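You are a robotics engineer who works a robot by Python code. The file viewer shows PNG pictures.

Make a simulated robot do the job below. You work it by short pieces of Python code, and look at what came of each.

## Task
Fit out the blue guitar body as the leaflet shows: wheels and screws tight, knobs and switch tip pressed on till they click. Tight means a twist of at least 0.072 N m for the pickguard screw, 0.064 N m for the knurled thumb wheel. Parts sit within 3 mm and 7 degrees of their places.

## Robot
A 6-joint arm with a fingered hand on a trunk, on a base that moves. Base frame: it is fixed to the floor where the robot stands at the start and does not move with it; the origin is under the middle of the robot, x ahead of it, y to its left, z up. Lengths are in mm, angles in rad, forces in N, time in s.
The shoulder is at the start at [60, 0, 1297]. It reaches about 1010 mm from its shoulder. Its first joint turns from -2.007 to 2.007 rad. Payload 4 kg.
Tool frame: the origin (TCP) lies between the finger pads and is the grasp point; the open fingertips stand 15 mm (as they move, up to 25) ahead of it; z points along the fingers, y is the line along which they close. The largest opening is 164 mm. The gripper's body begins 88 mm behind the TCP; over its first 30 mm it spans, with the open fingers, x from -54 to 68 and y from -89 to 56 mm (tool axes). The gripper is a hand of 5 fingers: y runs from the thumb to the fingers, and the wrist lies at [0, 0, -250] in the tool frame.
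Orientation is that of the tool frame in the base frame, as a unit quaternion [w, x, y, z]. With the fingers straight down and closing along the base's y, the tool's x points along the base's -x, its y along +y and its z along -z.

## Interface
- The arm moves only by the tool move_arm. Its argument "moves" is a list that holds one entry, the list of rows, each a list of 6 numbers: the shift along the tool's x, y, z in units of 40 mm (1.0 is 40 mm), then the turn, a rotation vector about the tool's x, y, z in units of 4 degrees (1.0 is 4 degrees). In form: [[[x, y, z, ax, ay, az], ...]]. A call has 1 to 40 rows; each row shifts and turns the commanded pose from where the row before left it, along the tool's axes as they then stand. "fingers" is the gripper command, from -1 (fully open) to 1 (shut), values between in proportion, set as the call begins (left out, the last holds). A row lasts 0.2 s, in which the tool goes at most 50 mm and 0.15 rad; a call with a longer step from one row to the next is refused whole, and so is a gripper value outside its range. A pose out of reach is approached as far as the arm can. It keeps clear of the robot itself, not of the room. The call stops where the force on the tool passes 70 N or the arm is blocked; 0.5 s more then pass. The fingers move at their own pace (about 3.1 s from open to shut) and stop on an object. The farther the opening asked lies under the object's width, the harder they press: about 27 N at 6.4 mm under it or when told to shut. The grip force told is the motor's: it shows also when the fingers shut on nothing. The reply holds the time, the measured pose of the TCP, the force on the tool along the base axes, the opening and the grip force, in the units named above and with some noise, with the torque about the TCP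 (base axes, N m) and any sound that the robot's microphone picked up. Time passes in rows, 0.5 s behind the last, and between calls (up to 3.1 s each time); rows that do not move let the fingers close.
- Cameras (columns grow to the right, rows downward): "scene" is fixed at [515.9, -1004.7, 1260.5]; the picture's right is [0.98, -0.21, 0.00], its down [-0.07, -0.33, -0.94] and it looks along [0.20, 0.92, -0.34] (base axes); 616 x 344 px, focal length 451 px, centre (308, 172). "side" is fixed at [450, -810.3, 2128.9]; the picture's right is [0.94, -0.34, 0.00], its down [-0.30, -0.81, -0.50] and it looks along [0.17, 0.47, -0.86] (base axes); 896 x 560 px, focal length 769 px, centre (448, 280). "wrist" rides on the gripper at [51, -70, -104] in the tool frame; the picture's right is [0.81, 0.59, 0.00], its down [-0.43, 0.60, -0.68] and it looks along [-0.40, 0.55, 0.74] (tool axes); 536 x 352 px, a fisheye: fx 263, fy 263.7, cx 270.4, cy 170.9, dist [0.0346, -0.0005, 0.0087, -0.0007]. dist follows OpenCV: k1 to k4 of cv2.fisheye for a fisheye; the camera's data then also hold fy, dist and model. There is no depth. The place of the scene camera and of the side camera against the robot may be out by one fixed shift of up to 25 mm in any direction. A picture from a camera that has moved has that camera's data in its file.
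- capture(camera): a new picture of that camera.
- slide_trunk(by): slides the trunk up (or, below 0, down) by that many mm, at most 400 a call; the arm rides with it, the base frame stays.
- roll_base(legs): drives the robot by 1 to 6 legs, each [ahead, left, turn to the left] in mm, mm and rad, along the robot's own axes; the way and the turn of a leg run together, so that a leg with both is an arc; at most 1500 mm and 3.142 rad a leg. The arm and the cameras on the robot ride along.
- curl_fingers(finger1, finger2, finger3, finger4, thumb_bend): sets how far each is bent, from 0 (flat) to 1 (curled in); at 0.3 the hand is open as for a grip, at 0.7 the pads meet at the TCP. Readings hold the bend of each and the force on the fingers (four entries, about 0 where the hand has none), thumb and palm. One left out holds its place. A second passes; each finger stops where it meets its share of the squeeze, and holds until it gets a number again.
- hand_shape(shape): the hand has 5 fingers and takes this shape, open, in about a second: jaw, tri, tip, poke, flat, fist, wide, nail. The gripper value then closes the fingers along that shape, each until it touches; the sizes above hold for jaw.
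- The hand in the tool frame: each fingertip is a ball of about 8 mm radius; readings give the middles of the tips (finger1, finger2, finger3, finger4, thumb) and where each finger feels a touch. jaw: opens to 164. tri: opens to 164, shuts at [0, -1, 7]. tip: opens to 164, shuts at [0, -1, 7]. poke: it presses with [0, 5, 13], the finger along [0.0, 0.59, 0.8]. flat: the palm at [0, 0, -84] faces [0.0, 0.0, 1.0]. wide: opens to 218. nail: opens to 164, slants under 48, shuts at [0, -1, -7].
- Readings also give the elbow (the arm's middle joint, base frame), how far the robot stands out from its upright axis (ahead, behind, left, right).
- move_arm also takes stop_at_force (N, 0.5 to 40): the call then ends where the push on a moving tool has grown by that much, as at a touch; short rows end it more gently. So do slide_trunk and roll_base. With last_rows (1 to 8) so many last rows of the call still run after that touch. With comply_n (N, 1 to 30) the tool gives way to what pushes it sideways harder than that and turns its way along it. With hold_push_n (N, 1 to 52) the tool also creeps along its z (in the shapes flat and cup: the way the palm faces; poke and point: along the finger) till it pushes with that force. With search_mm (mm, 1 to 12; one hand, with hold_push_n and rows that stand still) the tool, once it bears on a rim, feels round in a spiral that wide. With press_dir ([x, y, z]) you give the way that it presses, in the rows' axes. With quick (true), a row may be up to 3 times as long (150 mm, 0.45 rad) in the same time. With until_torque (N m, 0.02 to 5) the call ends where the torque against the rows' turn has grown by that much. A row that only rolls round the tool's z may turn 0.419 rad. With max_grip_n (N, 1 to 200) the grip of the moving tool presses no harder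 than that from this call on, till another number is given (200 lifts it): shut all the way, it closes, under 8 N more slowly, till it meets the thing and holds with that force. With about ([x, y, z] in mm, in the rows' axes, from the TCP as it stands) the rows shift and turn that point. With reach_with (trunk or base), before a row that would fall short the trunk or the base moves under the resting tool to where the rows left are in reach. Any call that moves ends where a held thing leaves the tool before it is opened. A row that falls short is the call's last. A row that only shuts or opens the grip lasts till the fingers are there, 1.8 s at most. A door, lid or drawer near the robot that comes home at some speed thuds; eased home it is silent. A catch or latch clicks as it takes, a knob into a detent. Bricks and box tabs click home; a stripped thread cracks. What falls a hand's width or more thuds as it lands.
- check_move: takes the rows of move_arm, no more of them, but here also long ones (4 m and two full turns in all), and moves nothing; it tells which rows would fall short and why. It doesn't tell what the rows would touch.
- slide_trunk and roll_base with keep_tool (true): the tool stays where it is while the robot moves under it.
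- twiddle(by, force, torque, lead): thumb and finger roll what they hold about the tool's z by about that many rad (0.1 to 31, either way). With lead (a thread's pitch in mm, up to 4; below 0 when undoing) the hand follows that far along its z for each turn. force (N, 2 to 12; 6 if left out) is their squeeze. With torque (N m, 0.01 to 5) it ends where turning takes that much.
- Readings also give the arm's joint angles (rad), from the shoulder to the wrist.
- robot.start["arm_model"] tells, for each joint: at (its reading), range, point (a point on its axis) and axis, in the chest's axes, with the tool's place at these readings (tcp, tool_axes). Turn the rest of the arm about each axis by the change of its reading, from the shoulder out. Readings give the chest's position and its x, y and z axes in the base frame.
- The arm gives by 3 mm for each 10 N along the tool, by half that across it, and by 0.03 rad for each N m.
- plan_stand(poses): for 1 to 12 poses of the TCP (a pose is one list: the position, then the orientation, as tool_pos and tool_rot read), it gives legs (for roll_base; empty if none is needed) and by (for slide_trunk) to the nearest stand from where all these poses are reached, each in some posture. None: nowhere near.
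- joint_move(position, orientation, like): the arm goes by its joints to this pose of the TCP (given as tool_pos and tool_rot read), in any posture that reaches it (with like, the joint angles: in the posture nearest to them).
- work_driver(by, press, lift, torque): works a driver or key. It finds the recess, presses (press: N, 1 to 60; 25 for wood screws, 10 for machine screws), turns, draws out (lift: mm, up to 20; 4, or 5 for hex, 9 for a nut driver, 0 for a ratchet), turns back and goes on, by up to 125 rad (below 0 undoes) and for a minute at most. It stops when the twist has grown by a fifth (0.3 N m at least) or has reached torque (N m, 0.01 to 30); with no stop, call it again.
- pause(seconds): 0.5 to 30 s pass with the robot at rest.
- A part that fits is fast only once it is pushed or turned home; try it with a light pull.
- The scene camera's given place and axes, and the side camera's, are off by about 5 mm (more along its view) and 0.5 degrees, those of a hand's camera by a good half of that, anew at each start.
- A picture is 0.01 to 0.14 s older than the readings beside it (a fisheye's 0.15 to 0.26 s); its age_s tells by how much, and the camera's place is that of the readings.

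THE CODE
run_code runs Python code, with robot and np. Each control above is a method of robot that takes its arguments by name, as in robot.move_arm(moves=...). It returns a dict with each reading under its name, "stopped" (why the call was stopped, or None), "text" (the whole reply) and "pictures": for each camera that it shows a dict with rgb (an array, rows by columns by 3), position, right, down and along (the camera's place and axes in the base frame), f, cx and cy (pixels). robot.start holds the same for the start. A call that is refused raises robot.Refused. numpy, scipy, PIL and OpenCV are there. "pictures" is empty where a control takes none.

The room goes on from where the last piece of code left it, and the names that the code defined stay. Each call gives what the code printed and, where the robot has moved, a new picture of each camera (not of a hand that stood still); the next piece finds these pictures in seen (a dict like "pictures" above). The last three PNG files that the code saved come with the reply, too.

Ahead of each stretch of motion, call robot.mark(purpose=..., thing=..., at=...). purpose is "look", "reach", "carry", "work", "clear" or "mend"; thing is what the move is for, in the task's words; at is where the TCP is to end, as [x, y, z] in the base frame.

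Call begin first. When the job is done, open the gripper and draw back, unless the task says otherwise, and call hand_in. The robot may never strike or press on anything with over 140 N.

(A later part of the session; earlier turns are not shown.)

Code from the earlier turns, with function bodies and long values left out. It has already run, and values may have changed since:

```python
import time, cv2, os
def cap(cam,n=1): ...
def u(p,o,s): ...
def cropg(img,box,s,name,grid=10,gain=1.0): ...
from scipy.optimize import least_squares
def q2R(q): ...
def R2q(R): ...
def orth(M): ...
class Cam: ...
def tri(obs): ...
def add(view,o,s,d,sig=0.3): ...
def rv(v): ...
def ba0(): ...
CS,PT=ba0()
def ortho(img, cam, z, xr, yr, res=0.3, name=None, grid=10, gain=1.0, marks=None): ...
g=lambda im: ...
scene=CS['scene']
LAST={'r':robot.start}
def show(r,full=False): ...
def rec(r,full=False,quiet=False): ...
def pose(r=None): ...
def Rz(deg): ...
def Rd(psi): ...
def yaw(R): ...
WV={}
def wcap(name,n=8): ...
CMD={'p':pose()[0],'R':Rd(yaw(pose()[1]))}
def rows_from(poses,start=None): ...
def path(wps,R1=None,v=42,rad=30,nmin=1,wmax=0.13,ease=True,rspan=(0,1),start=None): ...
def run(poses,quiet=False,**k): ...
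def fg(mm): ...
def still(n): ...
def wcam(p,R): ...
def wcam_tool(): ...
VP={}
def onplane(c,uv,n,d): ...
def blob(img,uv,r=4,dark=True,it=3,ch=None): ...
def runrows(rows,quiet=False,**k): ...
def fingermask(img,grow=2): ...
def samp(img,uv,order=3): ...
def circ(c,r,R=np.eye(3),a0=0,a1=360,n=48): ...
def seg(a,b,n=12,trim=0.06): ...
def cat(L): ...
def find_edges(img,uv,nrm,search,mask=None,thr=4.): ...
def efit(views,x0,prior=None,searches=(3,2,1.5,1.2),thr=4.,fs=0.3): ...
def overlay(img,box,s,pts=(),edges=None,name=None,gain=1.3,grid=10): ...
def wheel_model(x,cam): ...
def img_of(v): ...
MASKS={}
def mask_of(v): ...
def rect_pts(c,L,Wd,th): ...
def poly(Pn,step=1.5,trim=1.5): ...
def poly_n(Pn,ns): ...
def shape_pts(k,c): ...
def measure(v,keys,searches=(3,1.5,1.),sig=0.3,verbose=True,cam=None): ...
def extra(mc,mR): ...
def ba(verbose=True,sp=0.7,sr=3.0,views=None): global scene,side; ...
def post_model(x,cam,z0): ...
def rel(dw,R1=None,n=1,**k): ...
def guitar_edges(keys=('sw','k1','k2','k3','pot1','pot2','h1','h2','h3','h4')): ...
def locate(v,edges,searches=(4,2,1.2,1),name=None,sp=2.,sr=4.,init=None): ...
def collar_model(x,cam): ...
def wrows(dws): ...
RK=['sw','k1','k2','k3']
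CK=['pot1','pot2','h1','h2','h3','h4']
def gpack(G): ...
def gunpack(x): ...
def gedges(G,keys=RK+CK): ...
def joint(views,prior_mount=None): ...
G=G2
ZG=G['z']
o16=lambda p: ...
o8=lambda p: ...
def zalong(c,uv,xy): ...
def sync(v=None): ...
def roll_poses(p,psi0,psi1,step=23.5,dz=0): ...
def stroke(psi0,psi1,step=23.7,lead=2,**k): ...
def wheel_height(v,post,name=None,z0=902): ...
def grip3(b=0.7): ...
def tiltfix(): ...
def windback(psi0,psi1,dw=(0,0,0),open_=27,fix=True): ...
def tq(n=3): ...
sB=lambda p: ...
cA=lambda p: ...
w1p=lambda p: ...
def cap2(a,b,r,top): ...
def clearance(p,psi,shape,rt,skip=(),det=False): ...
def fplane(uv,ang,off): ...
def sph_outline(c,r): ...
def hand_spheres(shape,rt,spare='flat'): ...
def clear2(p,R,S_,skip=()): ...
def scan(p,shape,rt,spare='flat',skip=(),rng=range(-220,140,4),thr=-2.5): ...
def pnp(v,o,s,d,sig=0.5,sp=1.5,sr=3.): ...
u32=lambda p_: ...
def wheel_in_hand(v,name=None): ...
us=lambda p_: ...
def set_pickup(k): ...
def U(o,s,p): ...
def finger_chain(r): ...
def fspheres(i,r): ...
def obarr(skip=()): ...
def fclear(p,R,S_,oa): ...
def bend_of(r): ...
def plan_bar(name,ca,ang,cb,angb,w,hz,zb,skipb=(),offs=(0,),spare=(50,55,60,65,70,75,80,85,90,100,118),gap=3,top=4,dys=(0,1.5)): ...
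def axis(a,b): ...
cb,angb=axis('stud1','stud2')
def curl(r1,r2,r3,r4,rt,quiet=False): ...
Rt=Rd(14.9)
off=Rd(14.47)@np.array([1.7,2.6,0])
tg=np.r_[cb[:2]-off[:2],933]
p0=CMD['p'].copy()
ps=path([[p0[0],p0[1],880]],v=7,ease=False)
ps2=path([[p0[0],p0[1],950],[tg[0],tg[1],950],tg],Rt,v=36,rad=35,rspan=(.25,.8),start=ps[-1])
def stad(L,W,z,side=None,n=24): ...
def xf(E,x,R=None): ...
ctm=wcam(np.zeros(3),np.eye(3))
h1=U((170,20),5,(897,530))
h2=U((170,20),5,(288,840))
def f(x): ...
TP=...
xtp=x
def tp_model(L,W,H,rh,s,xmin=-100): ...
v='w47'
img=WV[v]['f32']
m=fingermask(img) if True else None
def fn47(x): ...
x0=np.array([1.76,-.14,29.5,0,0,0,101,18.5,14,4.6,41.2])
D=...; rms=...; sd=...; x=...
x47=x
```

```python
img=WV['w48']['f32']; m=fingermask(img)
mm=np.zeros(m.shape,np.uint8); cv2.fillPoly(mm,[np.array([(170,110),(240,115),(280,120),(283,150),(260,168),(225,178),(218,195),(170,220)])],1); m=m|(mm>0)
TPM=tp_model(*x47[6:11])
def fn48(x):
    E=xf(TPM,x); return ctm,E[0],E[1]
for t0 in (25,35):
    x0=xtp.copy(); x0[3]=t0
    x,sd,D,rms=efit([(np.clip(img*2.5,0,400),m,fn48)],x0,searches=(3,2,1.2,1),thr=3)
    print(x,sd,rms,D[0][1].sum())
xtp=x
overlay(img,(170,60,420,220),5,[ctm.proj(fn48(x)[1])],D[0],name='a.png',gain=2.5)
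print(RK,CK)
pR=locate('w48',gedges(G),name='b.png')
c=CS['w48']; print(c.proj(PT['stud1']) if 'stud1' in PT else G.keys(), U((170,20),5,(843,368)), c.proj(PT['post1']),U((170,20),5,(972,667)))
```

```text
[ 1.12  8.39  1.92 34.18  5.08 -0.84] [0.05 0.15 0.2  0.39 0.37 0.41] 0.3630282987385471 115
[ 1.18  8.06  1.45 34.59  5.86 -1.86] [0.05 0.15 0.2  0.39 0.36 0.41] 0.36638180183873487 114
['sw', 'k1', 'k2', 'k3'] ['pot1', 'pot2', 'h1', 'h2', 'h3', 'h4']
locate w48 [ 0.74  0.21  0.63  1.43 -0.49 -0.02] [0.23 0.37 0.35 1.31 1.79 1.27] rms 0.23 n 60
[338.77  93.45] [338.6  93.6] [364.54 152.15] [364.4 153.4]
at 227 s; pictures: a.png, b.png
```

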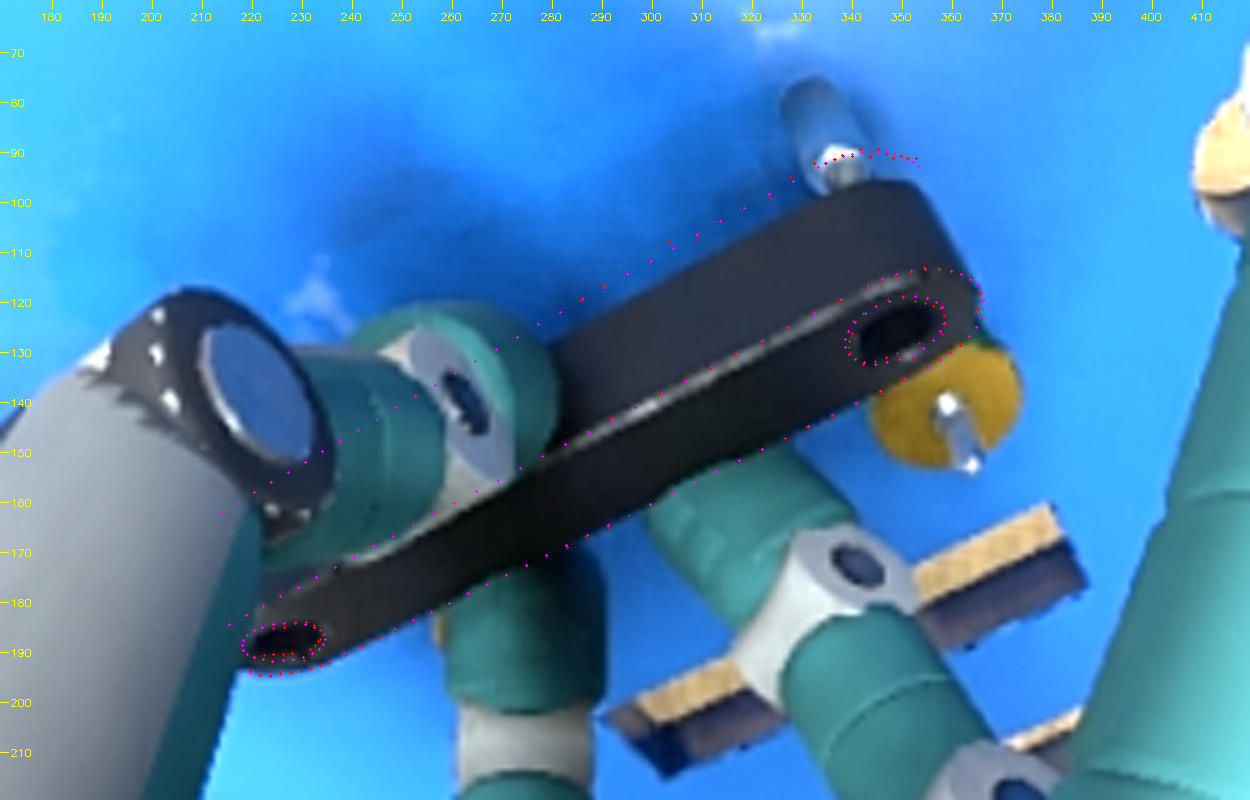

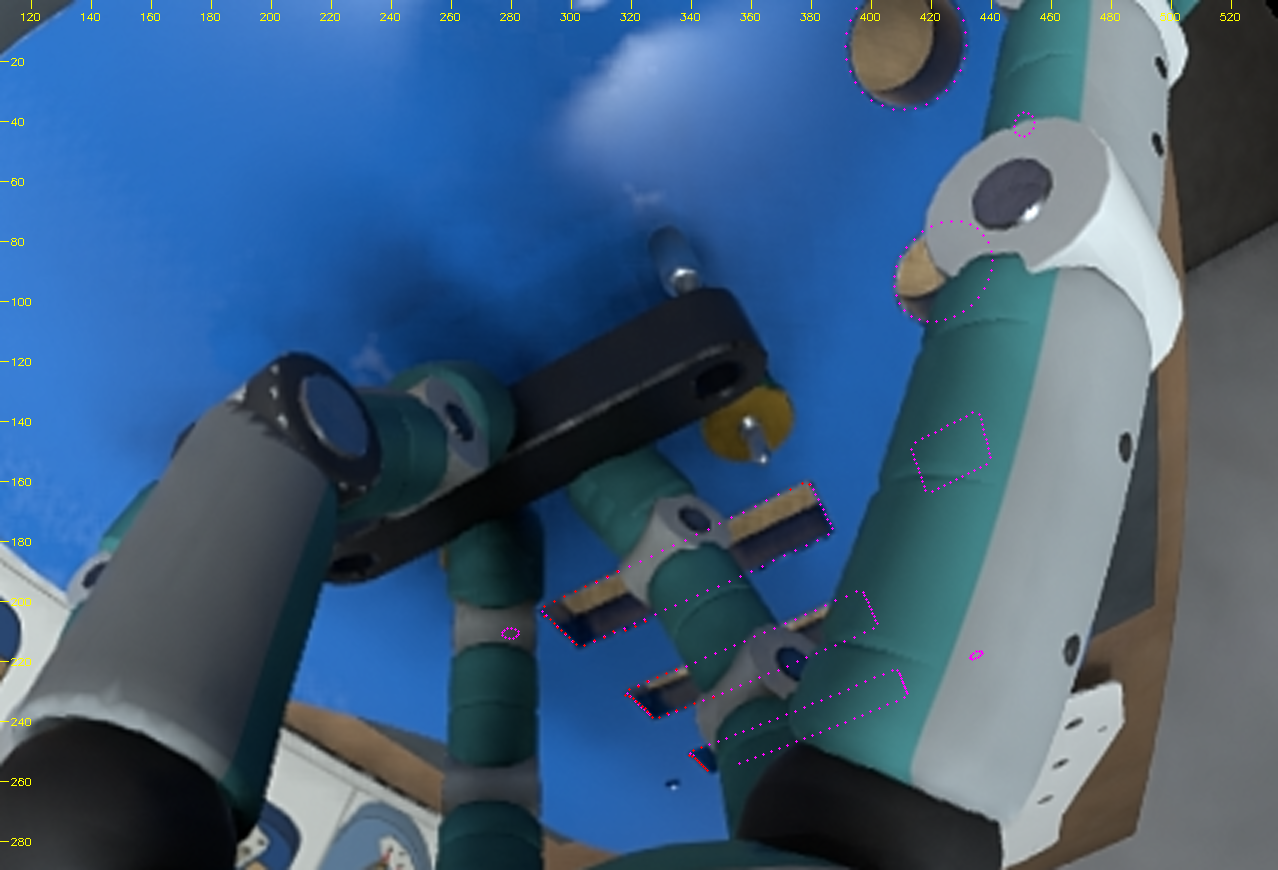

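```python
def tp2(L,W,H,rh,s,c,near=True):
    h=L/2-W/2
    parts=[seg([h,W/2-c*.3,c*.3],[-h,W/2-c*.3,c*.3],30,0),seg([-h,-W/2+c*.3,H-c*.3],[h,-W/2+c*.3,H-c*.3],30,0),circ([s,0,0],rh,n=24),circ([-s,0,0],rh,n=24),circ([h,0,c*.3],W/2-c*.3,a0=20,a1=90,n=10),circ([-h,0,c*.3],W/2-c*.3,a0=90,a1=150,n=10),circ([h,0,H-c*.3],W/2-c*.3,a0=-90,a1=-20,n=14)]
    return cat(parts)
i47=np.clip(WV['w47']['f32']*1.6,0,255); m47=fingermask(WV['w47']['f32']); i48=np.clip(WV['w48']['f32']*2.5,0,400)
def fa(x):
    E=xf(tp2(*x[12:15],x[16],x[15],1.),x[:6]); return ctm,E[0],E[1]
def fb(x):
    E=xf(tp2(*x[12:15],x[17],x[15],1.),x[6:12]); return ctm,E[0],E[1]
for t0 in (28,36):
  x0=np.r_[1.54,.2,30.5,0,0,-.3, 1.2,9.4,3,t0,3,0, 101.5,19,13,41.1,5.2,4.8]
  x,sd,D,rms=efit([(i47,m47,fa),(i48,m,fb)],x0,prior=lambda x:np.r_[(x[2]+x[14]-43.4)/.7,x[3]/.3,x[4]/.3,(x[15]-41.)/.2],searches=(3,2,1.2,1),thr=3)
  print(x,'\n',sd,rms,D[1][1].sum())
overlay(WV['w48']['f32'],(170,60,420,220),5,[ctm.proj(fb(x)[1])],D[1],name='a.png',gain=2.5)
xtp=x[6:12]; stp=x[12:]
```

```text
[  1.64   0.24  29.28   0.15   0.    -0.31   0.72  11.38   5.97  32.81  -0.38   4.9  102.42  19.43  13.79  41.1    5.17   4.2 ] 
 [0.18 0.25 0.48 0.28 0.27 0.17 0.18 0.33 0.46 0.73 0.6  0.64 0.37 0.13 0.15 0.14 0.04 0.05] 0.23597806156609832 101
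[  1.66   0.22  29.23   0.16   0.02  -0.29   0.72  11.38   5.98  32.54  -0.42   4.95 102.4   19.4   13.81  41.11   5.18   4.19] 
 [0.18 0.25 0.48 0.28 0.27 0.17 0.18 0.33 0.46 0.74 0.6  0.64 0.37 0.13 0.15 0.14 0.04 0.05] 0.2361184538569053 101
at 227 s; pictures: a.png
```

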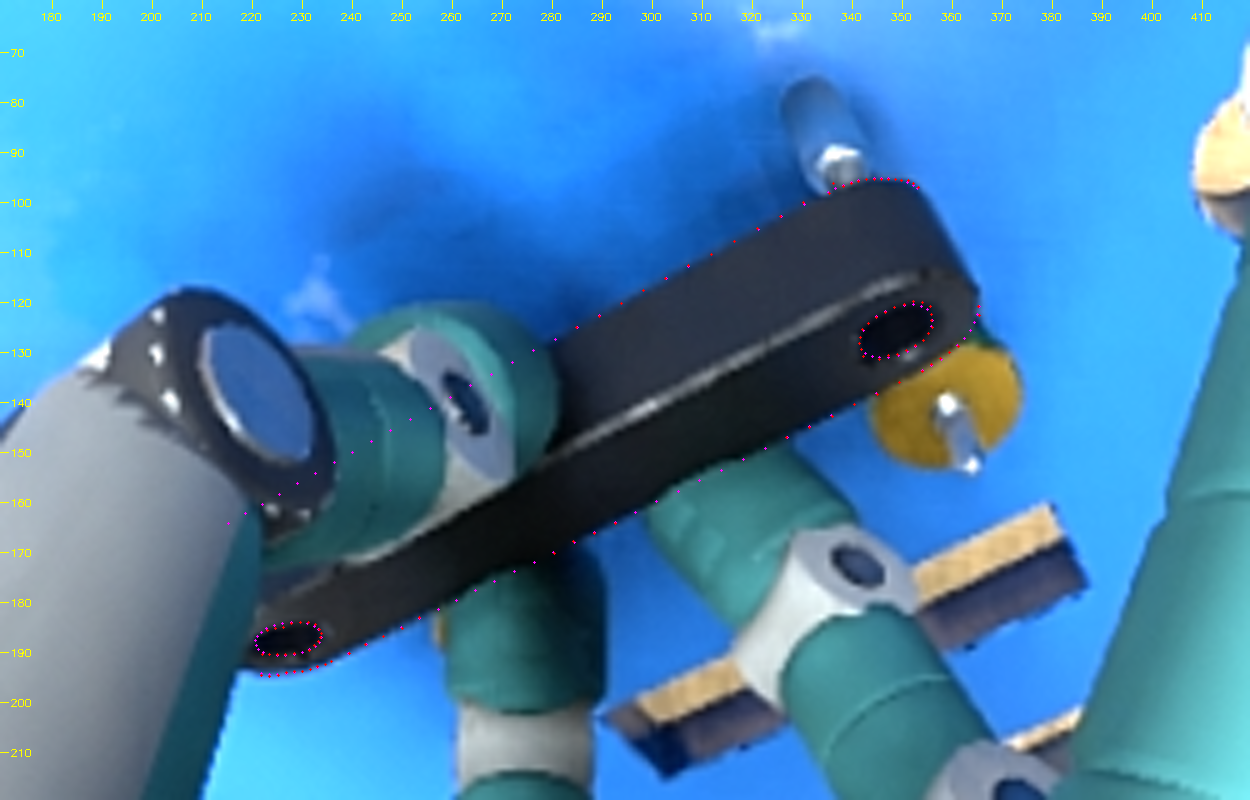

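```python
def tool_for(c,Rw,t,Rp):
    R=Rw@Rp.T; return np.array(c,float)-R@np.array(t,float),R
Rp=rv(np.array([.31,0,.04])); tp_=xtp[:3]
pt,Rt=tool_for([cb[0],cb[1],908.1+13.8+6],Rd(14.47),tp_,Rp); print(pt,yaw(Rt))
robot.mark(purpose='carry',thing='tailpiece',at=list(pt-[0,0,24]))
r=curl(None,None,None,0,None)
ps=path([pt+[0,0,2],pt],Rt,v=10,wmax=0.06,rad=3); r=run(ps+[ps[-1]])
wcap('w49',12); cropg(WV['w49']['f32'],(170,20,420,220),5,'a.png',grid=10,gain=2)
```

```text
[ 714.44 -130.39  930.13] 16.838155946088854
{'t': 227.9, 'tool_pos': [713.9, -120.0, 931.2], 'tool_rot': [0.001, -0.129, 0.992, 0.002], 'wrist_force': [0.0, -0.2, -0.8], 'wrist_torque': [0.01, 0.0, 0.0], 'finger_gap': 109.7, 'finger_force': 10.4, 'stopped': None}
   >> ['mean force: [-0.25, -0.13, -0.74]', 'touch: [-, [12.1, 20.8, 9.9], [-15.5, 19.3, 10.0], -, [-0.5, 1.4, 6.1]]']
   r [124.75  28.49  28.49  89.49   3.62] z [-16.1  13.8  13.7   2.    4. ] ff [0.0, 5.4, 5.4, 0.0, 10.4, 0.1] [0.0, 0.58, 0.58, 0.31, 0.73]
{'t': 230.1, 'tool_pos': [717.7, -131.9, 931.5], 'tool_rot': [-0.017, -0.143, 0.978, 0.153], 'wrist_force': [0.1, -0.5, -0.3], 'wrist_torque': [-0.05, -0.02, -0.01], 'finger_gap': 109.7, 'finger_force': 11.5, 'stopped': None}
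   >> ['touch: [-, [11.1, 22.5, 9.4], [-15.5, 19.8, 9.7], -, [1.0, 1.7, 5.5]]', "joints allow a turn about the tool's z of: [5.411, -0.524]"]
   err [ 3.26 -1.51  1.37] [ 0.01 -0.26 -0.18] tips [[118.5, -39.0, -16.1], [11.1, 27.5, 14.9], [-15.0, 25.5, 13.2], [-87.8, -28.7, 0.4], [-0.1, -1.6, 3.7]] ff [0.1, 5.8, 5.3, 0.0, 10.9, 0.0]
at 230 s; pictures: scene, wrist, side, a.png
```

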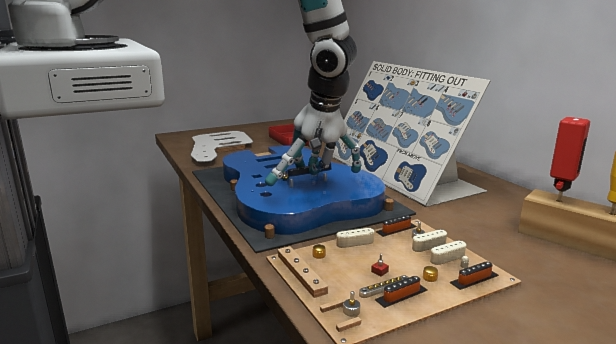

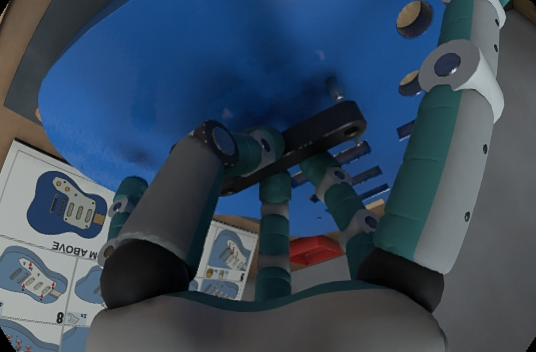

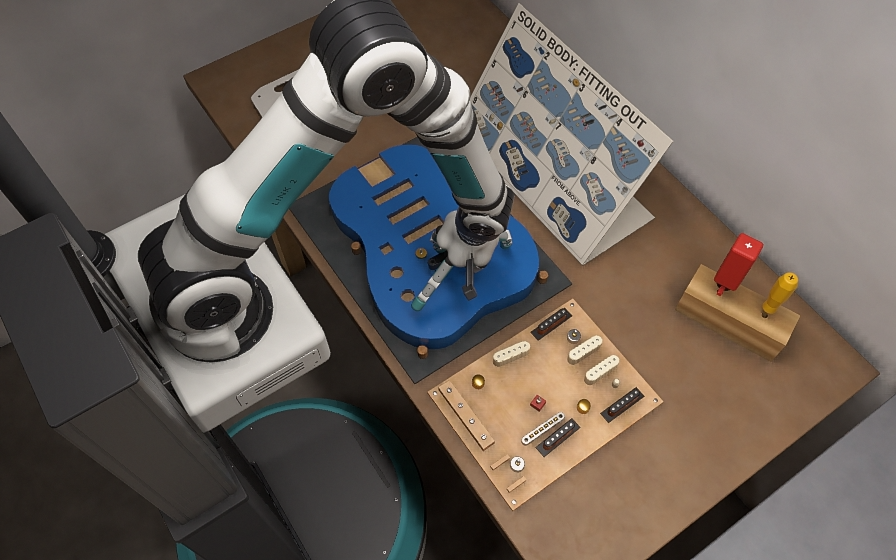

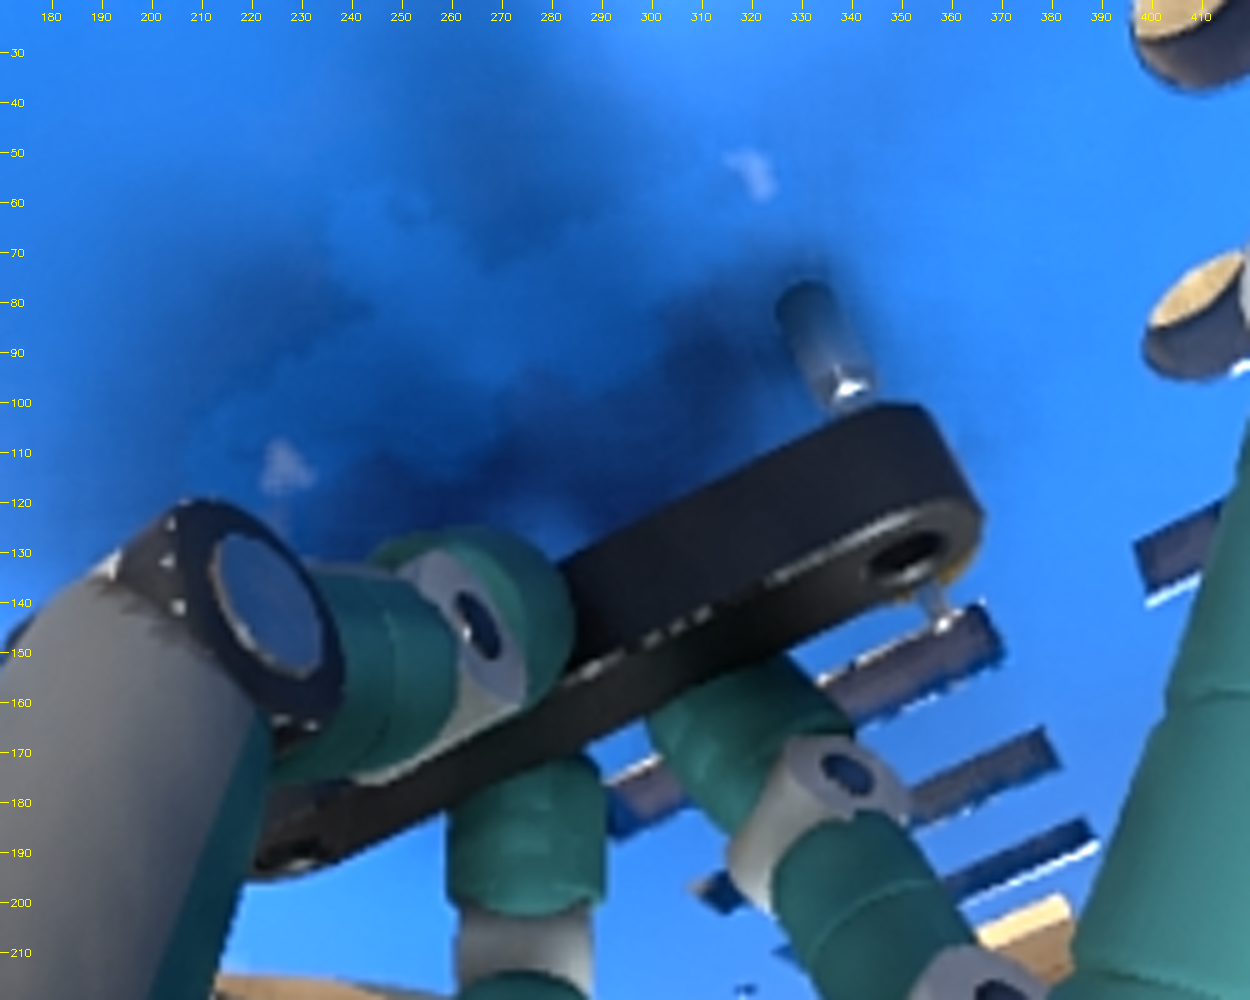

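```python
def fit_tp(v,x0,name='a.png'):
    img=WV[v]['f32']; m=fingermask(img); mm=np.zeros(m.shape,np.uint8); cv2.fillPoly(mm,[np.array([(170,110),(240,115),(282,120),(287,150),(262,172),(225,180),(219,195),(170,220)])],1); m=m|(mm>0)
    M=tp2(*stp[:3],4.25,stp[3],1.)
    fn=lambda x:(ctm,)+xf(M,x)
    x,sd,D,rms=efit([(np.clip(img*2.5,0,400),m,fn)],x0,prior=lambda x:(x-x0)/np.array([2,3,3,10,2,2]),searches=(3,2,1.2,1),thr=3)
    print('piece',x,sd,rms,D[0][1].sum())
    overlay(img,(170,60,420,220),5,[ctm.proj(fn(x)[1])],D[0],name=name,gain=2.5)
    return x
x=fit_tp('w49',xtp+np.array([0,2,0,8,0,1])); xtp2=x
MASKS['w49']=fingermask(WV['w49']['f32'])
pR=locate('w49',gedges(G,['k1','k2','k3','pot1','pot2','sw']),name='b.png')
def report_tp(v,x):
    p,R=VP[v]; Rw=R@rv(x[3:6]/100); c=p+R@x[:3]
    print('axis',Rd(14.47).T@Rw[:,2],'long',Rd(14.47).T@Rw[:,0])
    for s,k in ((1,'stud1'),(-1,'stud2')):
        b=c+Rw@[s*41.1,0,13.8]; print(k,b,Rz(14.47).T@(b-PT[k]))
    return c,Rw
c,Rw=report_tp('w49',x)
print(CS['w49'].proj(PT['stud1']),U((170,20),5,(848,388)), CS['w49'].proj(PT['post1']),U((170,20),5,(945,622)))
q=cap('scene',10); M=tp2(*stp[:3],4.25,stp[3],1.)
overlay(q['f32'],(270,150,350,200),14,[scene.proj(M[0]@Rw.T+c),scene.proj(np.array([PT['stud1'],PT['stud2']]))],name='c.png',gain=1.8)
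```

```text
piece [ 0.29 13.52  5.25 46.16 -1.96  9.33] [0.07 0.14 0.19 0.56 0.43 0.52] 0.2676937357582748 103
locate w49 [ 0.16 -0.05 -0.09  0.91  1.49  3.25] [0.17 0.18 0.24 1.38 1.24 1.13] rms 0.28 n 101
axis [-0.01 -0.15  0.99] long [1.   0.05 0.02]
stud1 [ 673.83 -128.23  916.02] [ 3.34 -0.38  7.92]
stud2 [ 754.4  -112.05  917.77] [ 3.56 -4.84  9.67]
[341.89  99.67] [339.6  97.6] [358.76 143.83] [359.  144.4]
at 230 s; pictures: a.png, b.png, c.png
```

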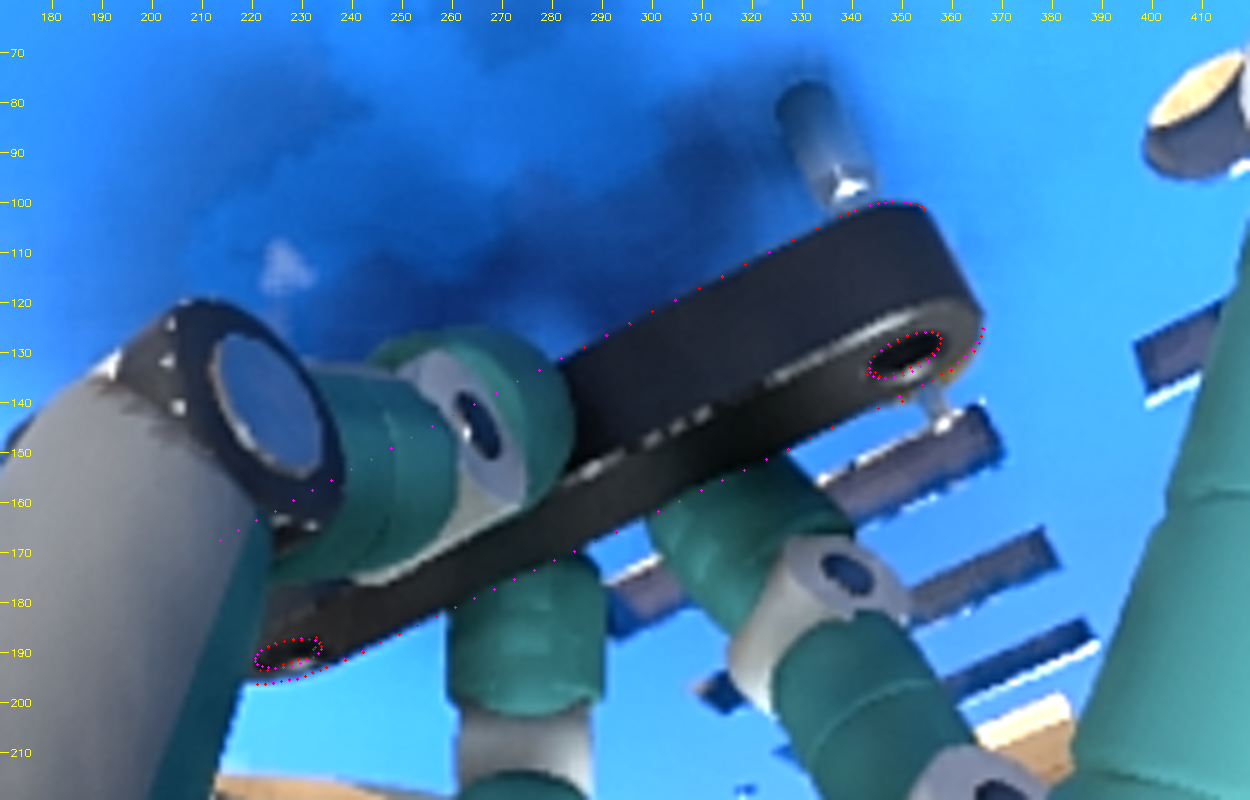

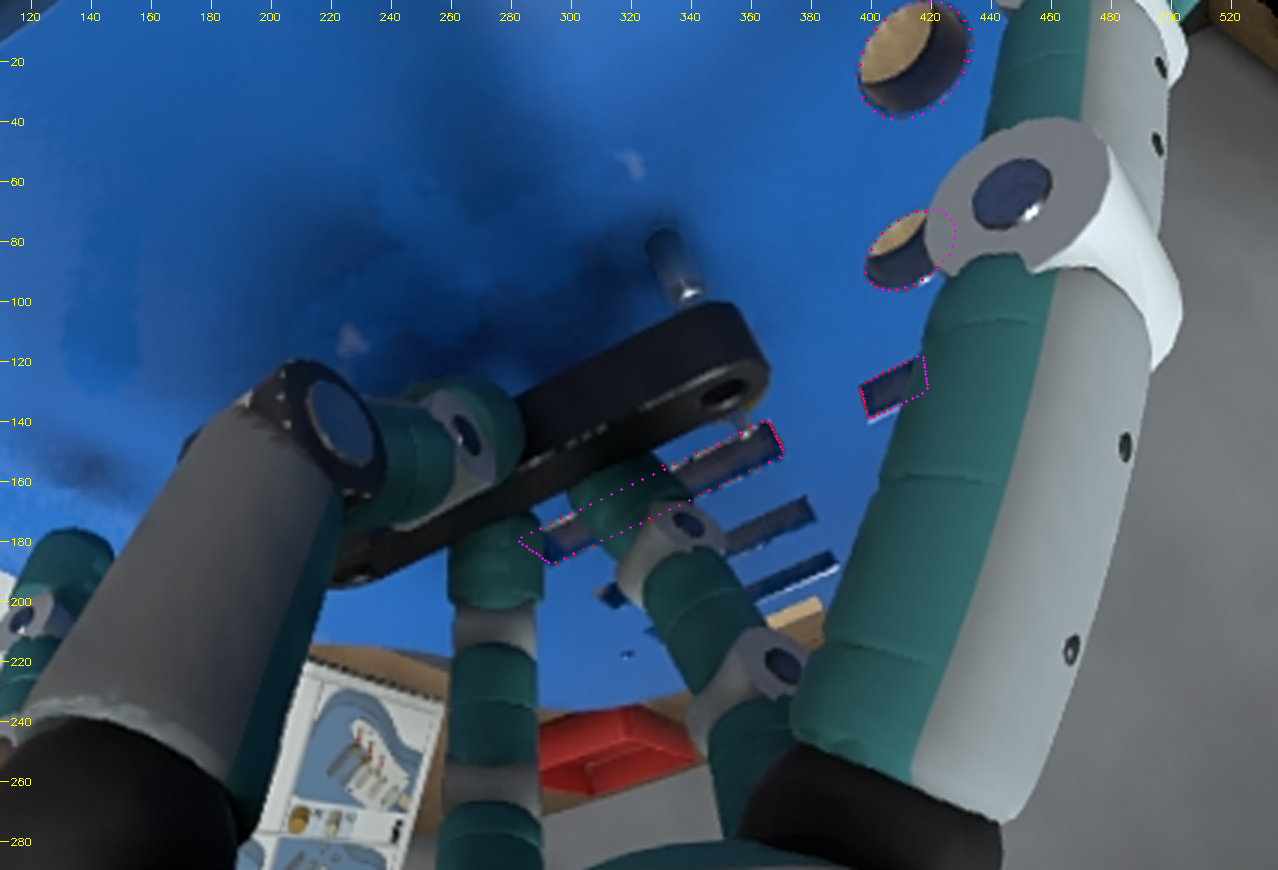

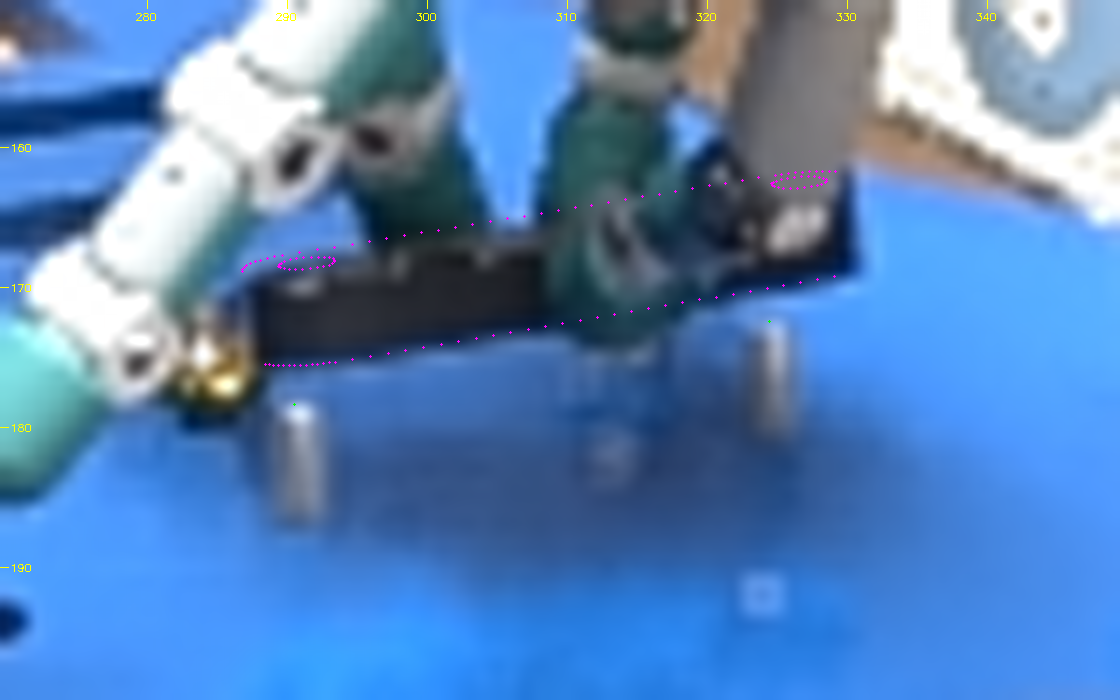

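```python
def correct(v,t,Rp,c,Rw,k=1.0):
    """commanded pose that brings the held part (t,Rp in the tool) to (c,Rw), given the true pose of view v"""
    pt,Rt=tool_for(c,Rw,t,Rp); p,R=VP[v]
    return CMD['p']+(pt-p)*k,(Rt@R.T)@CMD['R']
xx=xtp2.copy(); xx[4]=-1.4
pt,Rt=correct('w49',xx[:3],rv(xx[3:]/100),[cb[0],cb[1],908.1+13.8+3.5],Rd(14.47)); print(pt,CMD['p'])
ps=path([pt],Rt,v=4,wmax=0.05); r=run(ps+[ps[-1]],stop_at_force=4)
wcap('w50',12); x=fit_tp('w50',xtp2); xtp3=x
MASKS['w50']=fingermask(WV['w50']['f32'])
pR=locate('w50',gedges(G,['k3','pot1','pot2','sw']),name='b.png'); c,Rw=report_tp('w50',x)
q=cap('scene',10)
overlay(q['f32'],(270,150,350,200),14,[scene.proj(M[0]@Rw.T+c),scene.proj(np.array([PT['stud1'],PT['stud2']]))],name='c.png',gain=1.8)
```

```text
[ 711.88 -130.4   922.8 ] [ 714.44 -130.39  930.13]
{'t': 231.9, 'tool_pos': [713.0, -131.0, 922.9], 'tool_rot': [-0.037, -0.168, 0.959, 0.226], 'wrist_force': [0.5, 0.3, -0.9], 'wrist_torque': [-0.01, -0.01, 0.0], 'finger_gap': 109.7, 'finger_force': 10.9, 'stopped': None}
   >> ['touch: [-, [11.6, 23.0, 10.3], [-14.3, 20.2, 9.8], -, [0.3, 1.9, 6.5]]', "joints allow a turn about the tool's z of: [5.585, -0.349]"]
   err [ 1.12 -0.6   0.1 ] [ 0.04 -0.01 -0.03] tips [[118.5, -39.0, -16.1], [11.1, 27.5, 14.9], [-15.0, 25.5, 13.2], [-87.8, -28.7, 0.4], [-0.1, -1.6, 3.7]] ff [0.0, 5.7, 5.4, 0.0, 10.9, 0.0]
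piece [ 0.11 13.69  5.58 45.98 -1.94  9.26] [0.07 0.14 0.19 0.6  0.42 0.52] 0.25036263138914133 103
locate w50 [ 2.74 -1.29  1.16  1.56  4.24  1.65] [0.22 0.24 0.27 1.55 1.78 1.65] rms 0.39 n 59
axis [0. 0. 1.] long [ 1. -0. -0.]
stud1 [ 670.8  -128.72  911.46] [ 0.28 -0.1   3.36]
stud2 [ 750.37 -108.11  911.36] [ 0.63 -0.02  3.26]
at 232 s; pictures: scene, wrist, side, a.png, b.png, c.png
```

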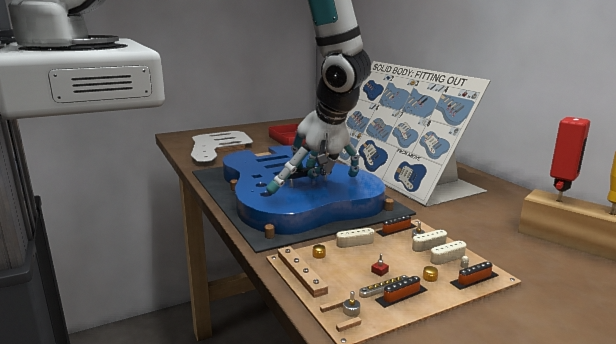

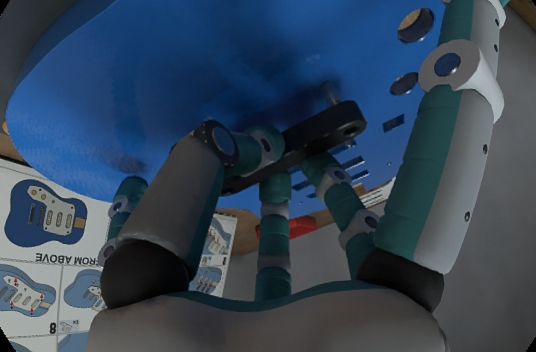

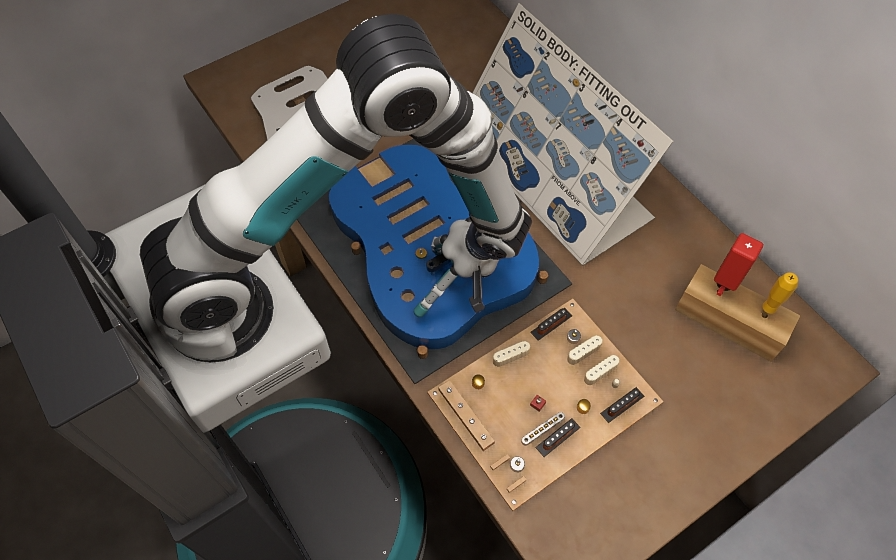

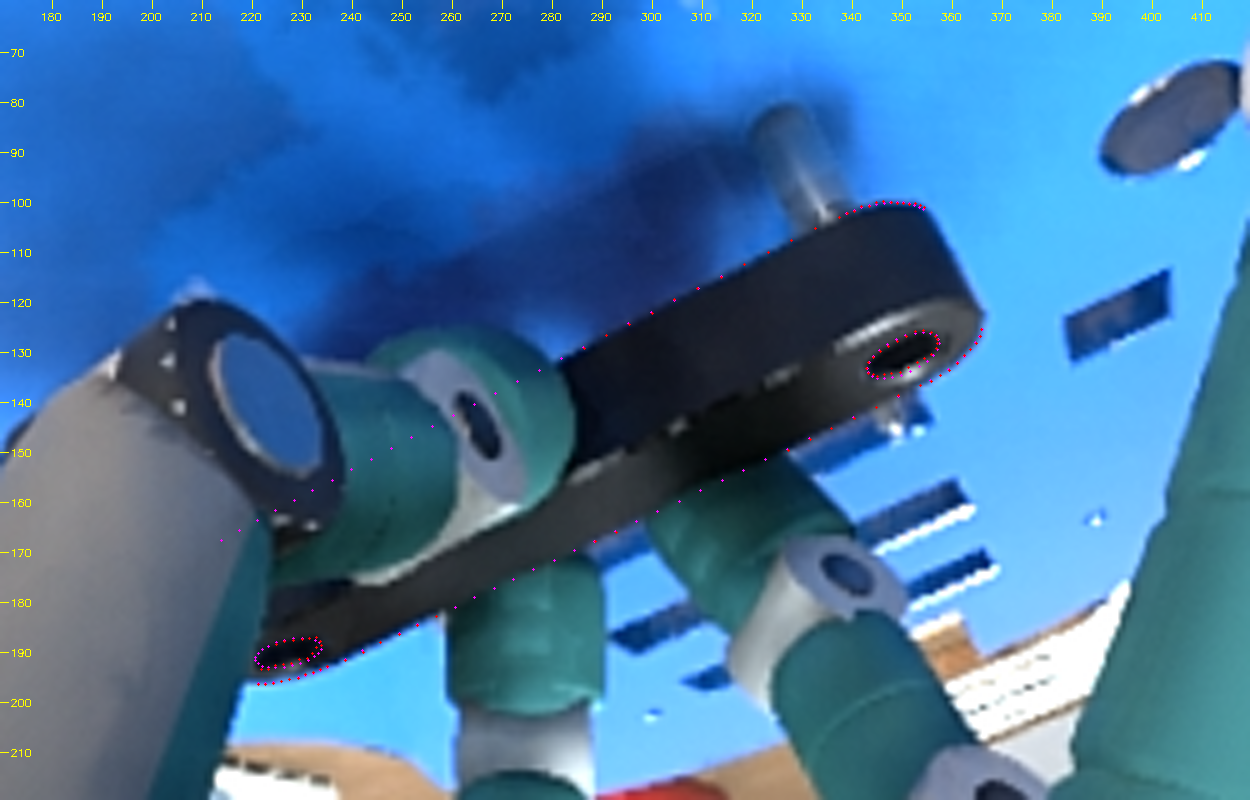

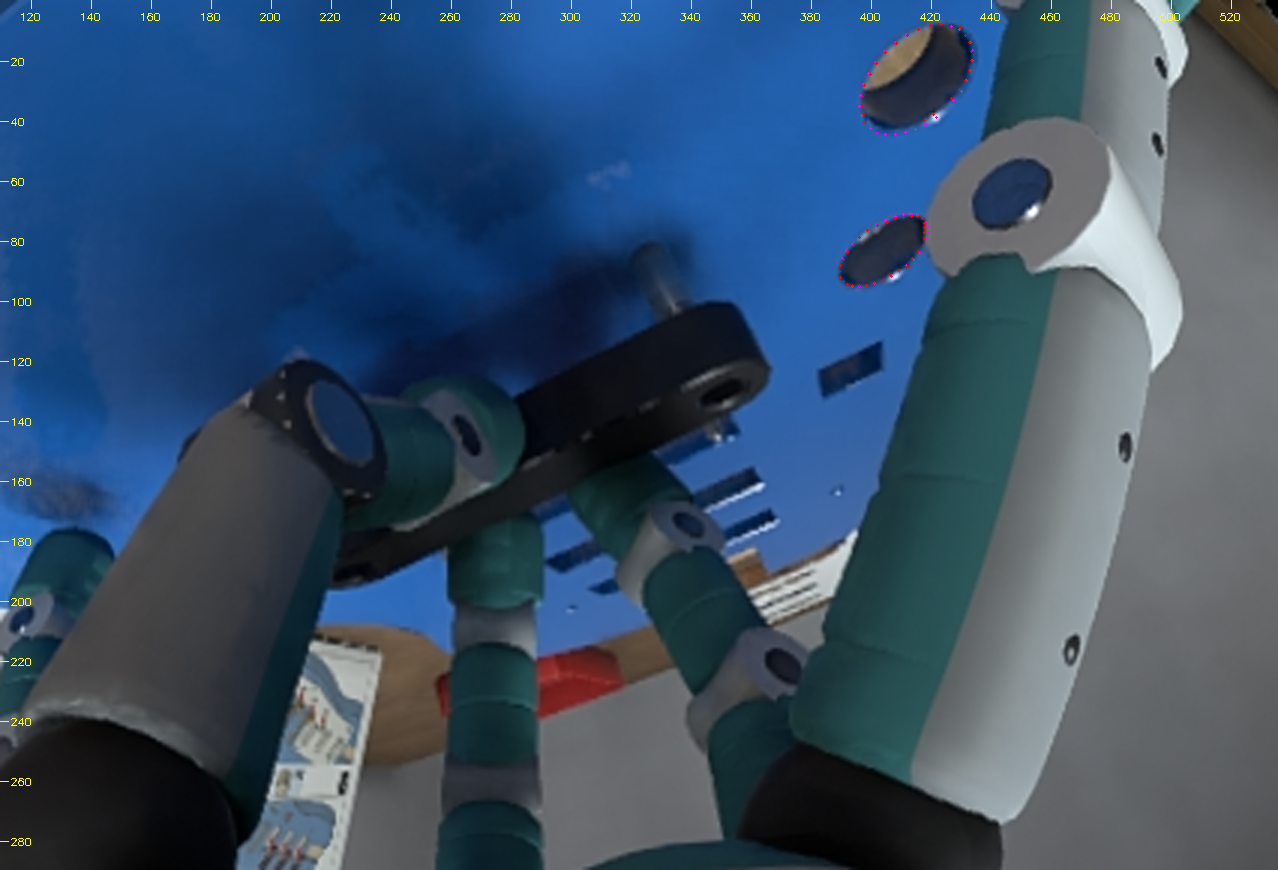

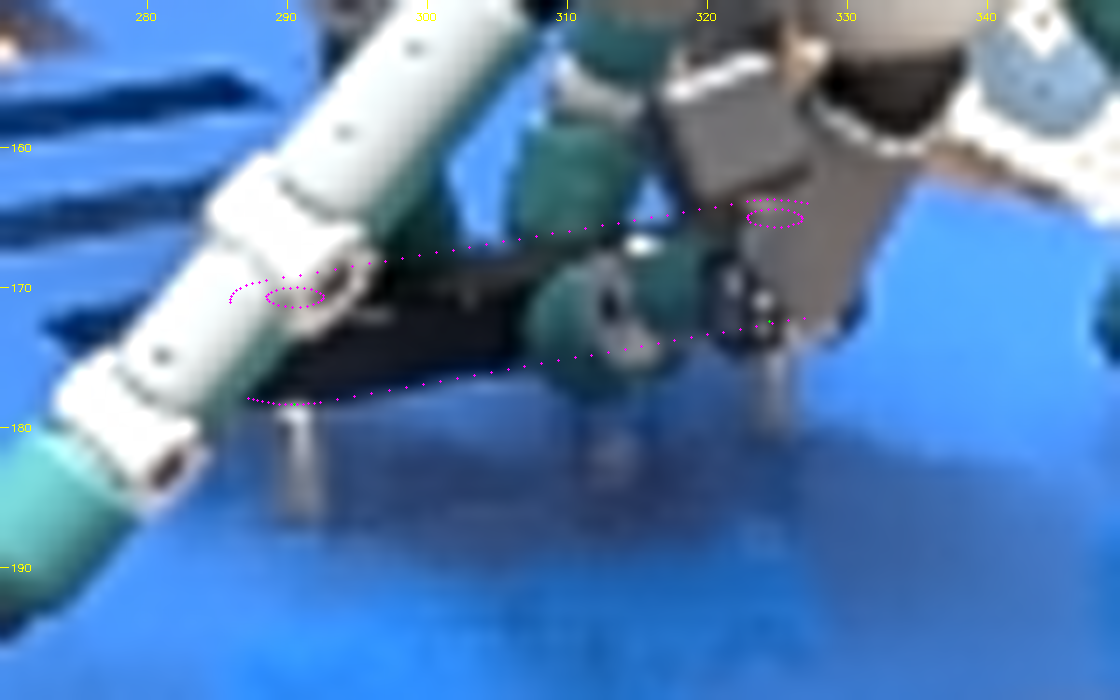

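```python
def body_pts():
    E=gedges(G); L=[E[0]]
    for k,r_ in (('stud1',3.25),('stud2',3.25)):
        L.append(circ(np.r_[PT[k][:2],ZG],r_,n=16)[0]); L.append(circ(PT[k],r_*.7,n=10)[0])
    L.append(np.array([PT['post1'],PT['post2']]))
    return np.vstack(L)
BP=body_pts()
overlay(WV['w50']['f32'],(280,0,440,220),6,[CS['w50'].proj(BP),wcam(*WV['w50']['pose']).proj(BP)],name='a.png',gain=2)
```

```text
at 232 s; pictures: a.png
```

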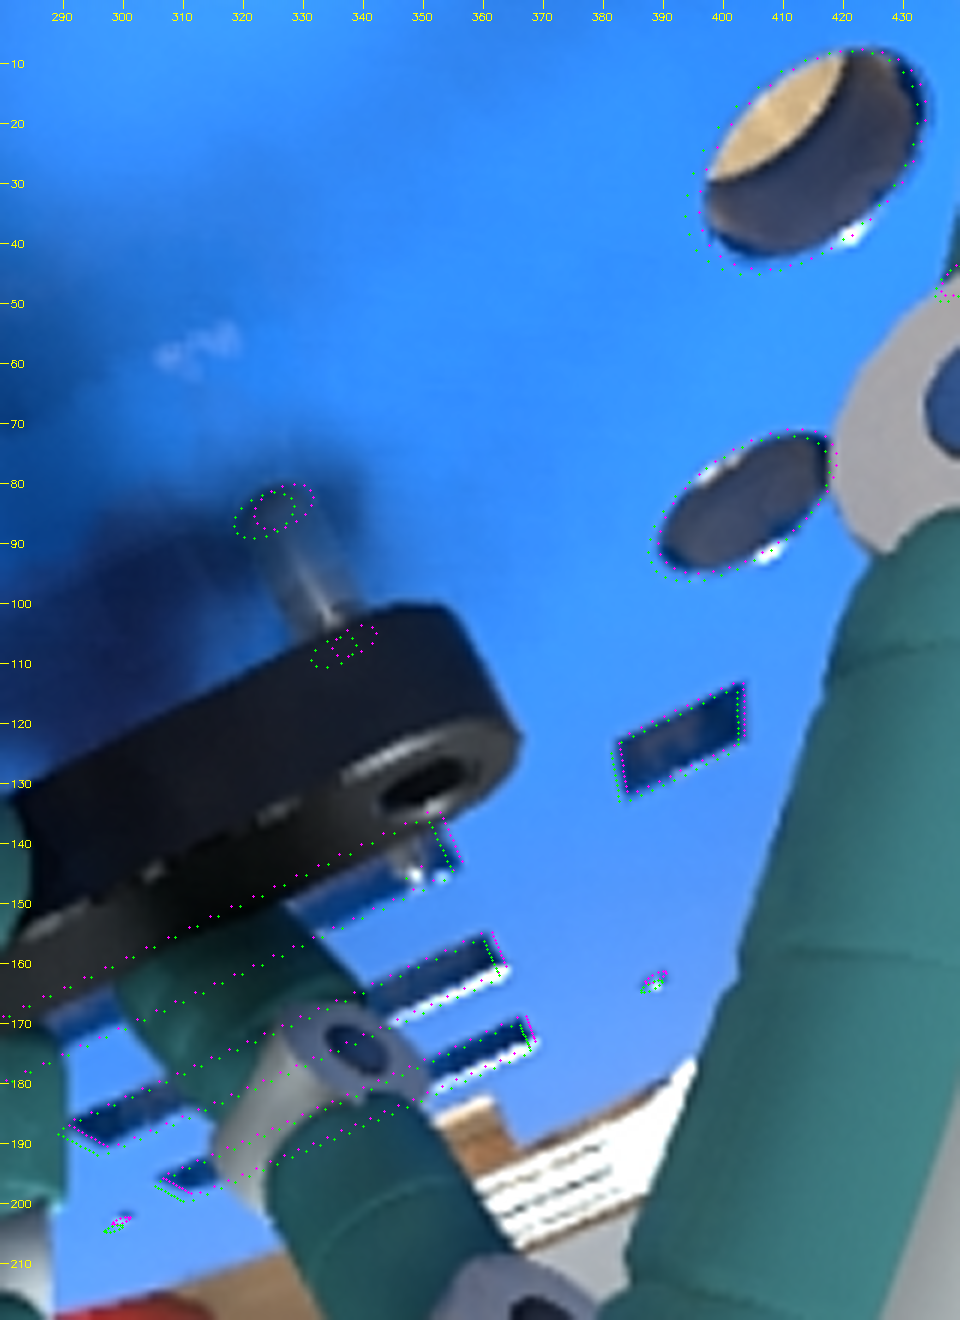

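```python
r=run(path([CMD['p']+[0,0,-11.5]],v=1.3,ease=False),stop_at_force=3)
wcap('w51',8); cropg(WV['w51']['f32'],(170,20,420,220),5,'a.png',grid=10,gain=2)
```

```text
{'t': 234.4, 'tool_pos': [713.7, -128.7, 912.8], 'tool_rot': [-0.037, -0.167, 0.959, 0.227], 'wrist_force': [-0.7, 4.0, 2.9], 'wrist_torque': [0.07, -0.01, -0.05], 'finger_gap': 108.4, 'finger_force': 2.8, 'stopped': "stopped in row 9: the force on the tool changed by as much as was asked; the commanded pose now lies on the row's line, as far along as the tool got"}
   >> ['touch: [-, [11.2, 17.5, 9.8], [-14.7, 15.8, 10.5], -, -]', "joints allow a turn about the tool's z of: [5.585, -0.349]", "stopped in row 9: the force on the tool changed by as much as was asked; the commanded pose now lies on the row's line, as far along as the tool got"]
   err [0. 0. 0.] [ 0.15  0.03 -0.14] tips [[118.5, -39.0, -16.1], [10.8, 24.4, 12.6], [-15.4, 22.6, 13.3], [-96.1, -32.0, -2.8], [-0.1, -11.6, 8.5]] ff [0.1, 2.2, 2.5, 0.0, 0.0, 0.0]
at 234 s; pictures: scene, wrist, side, a.png
```

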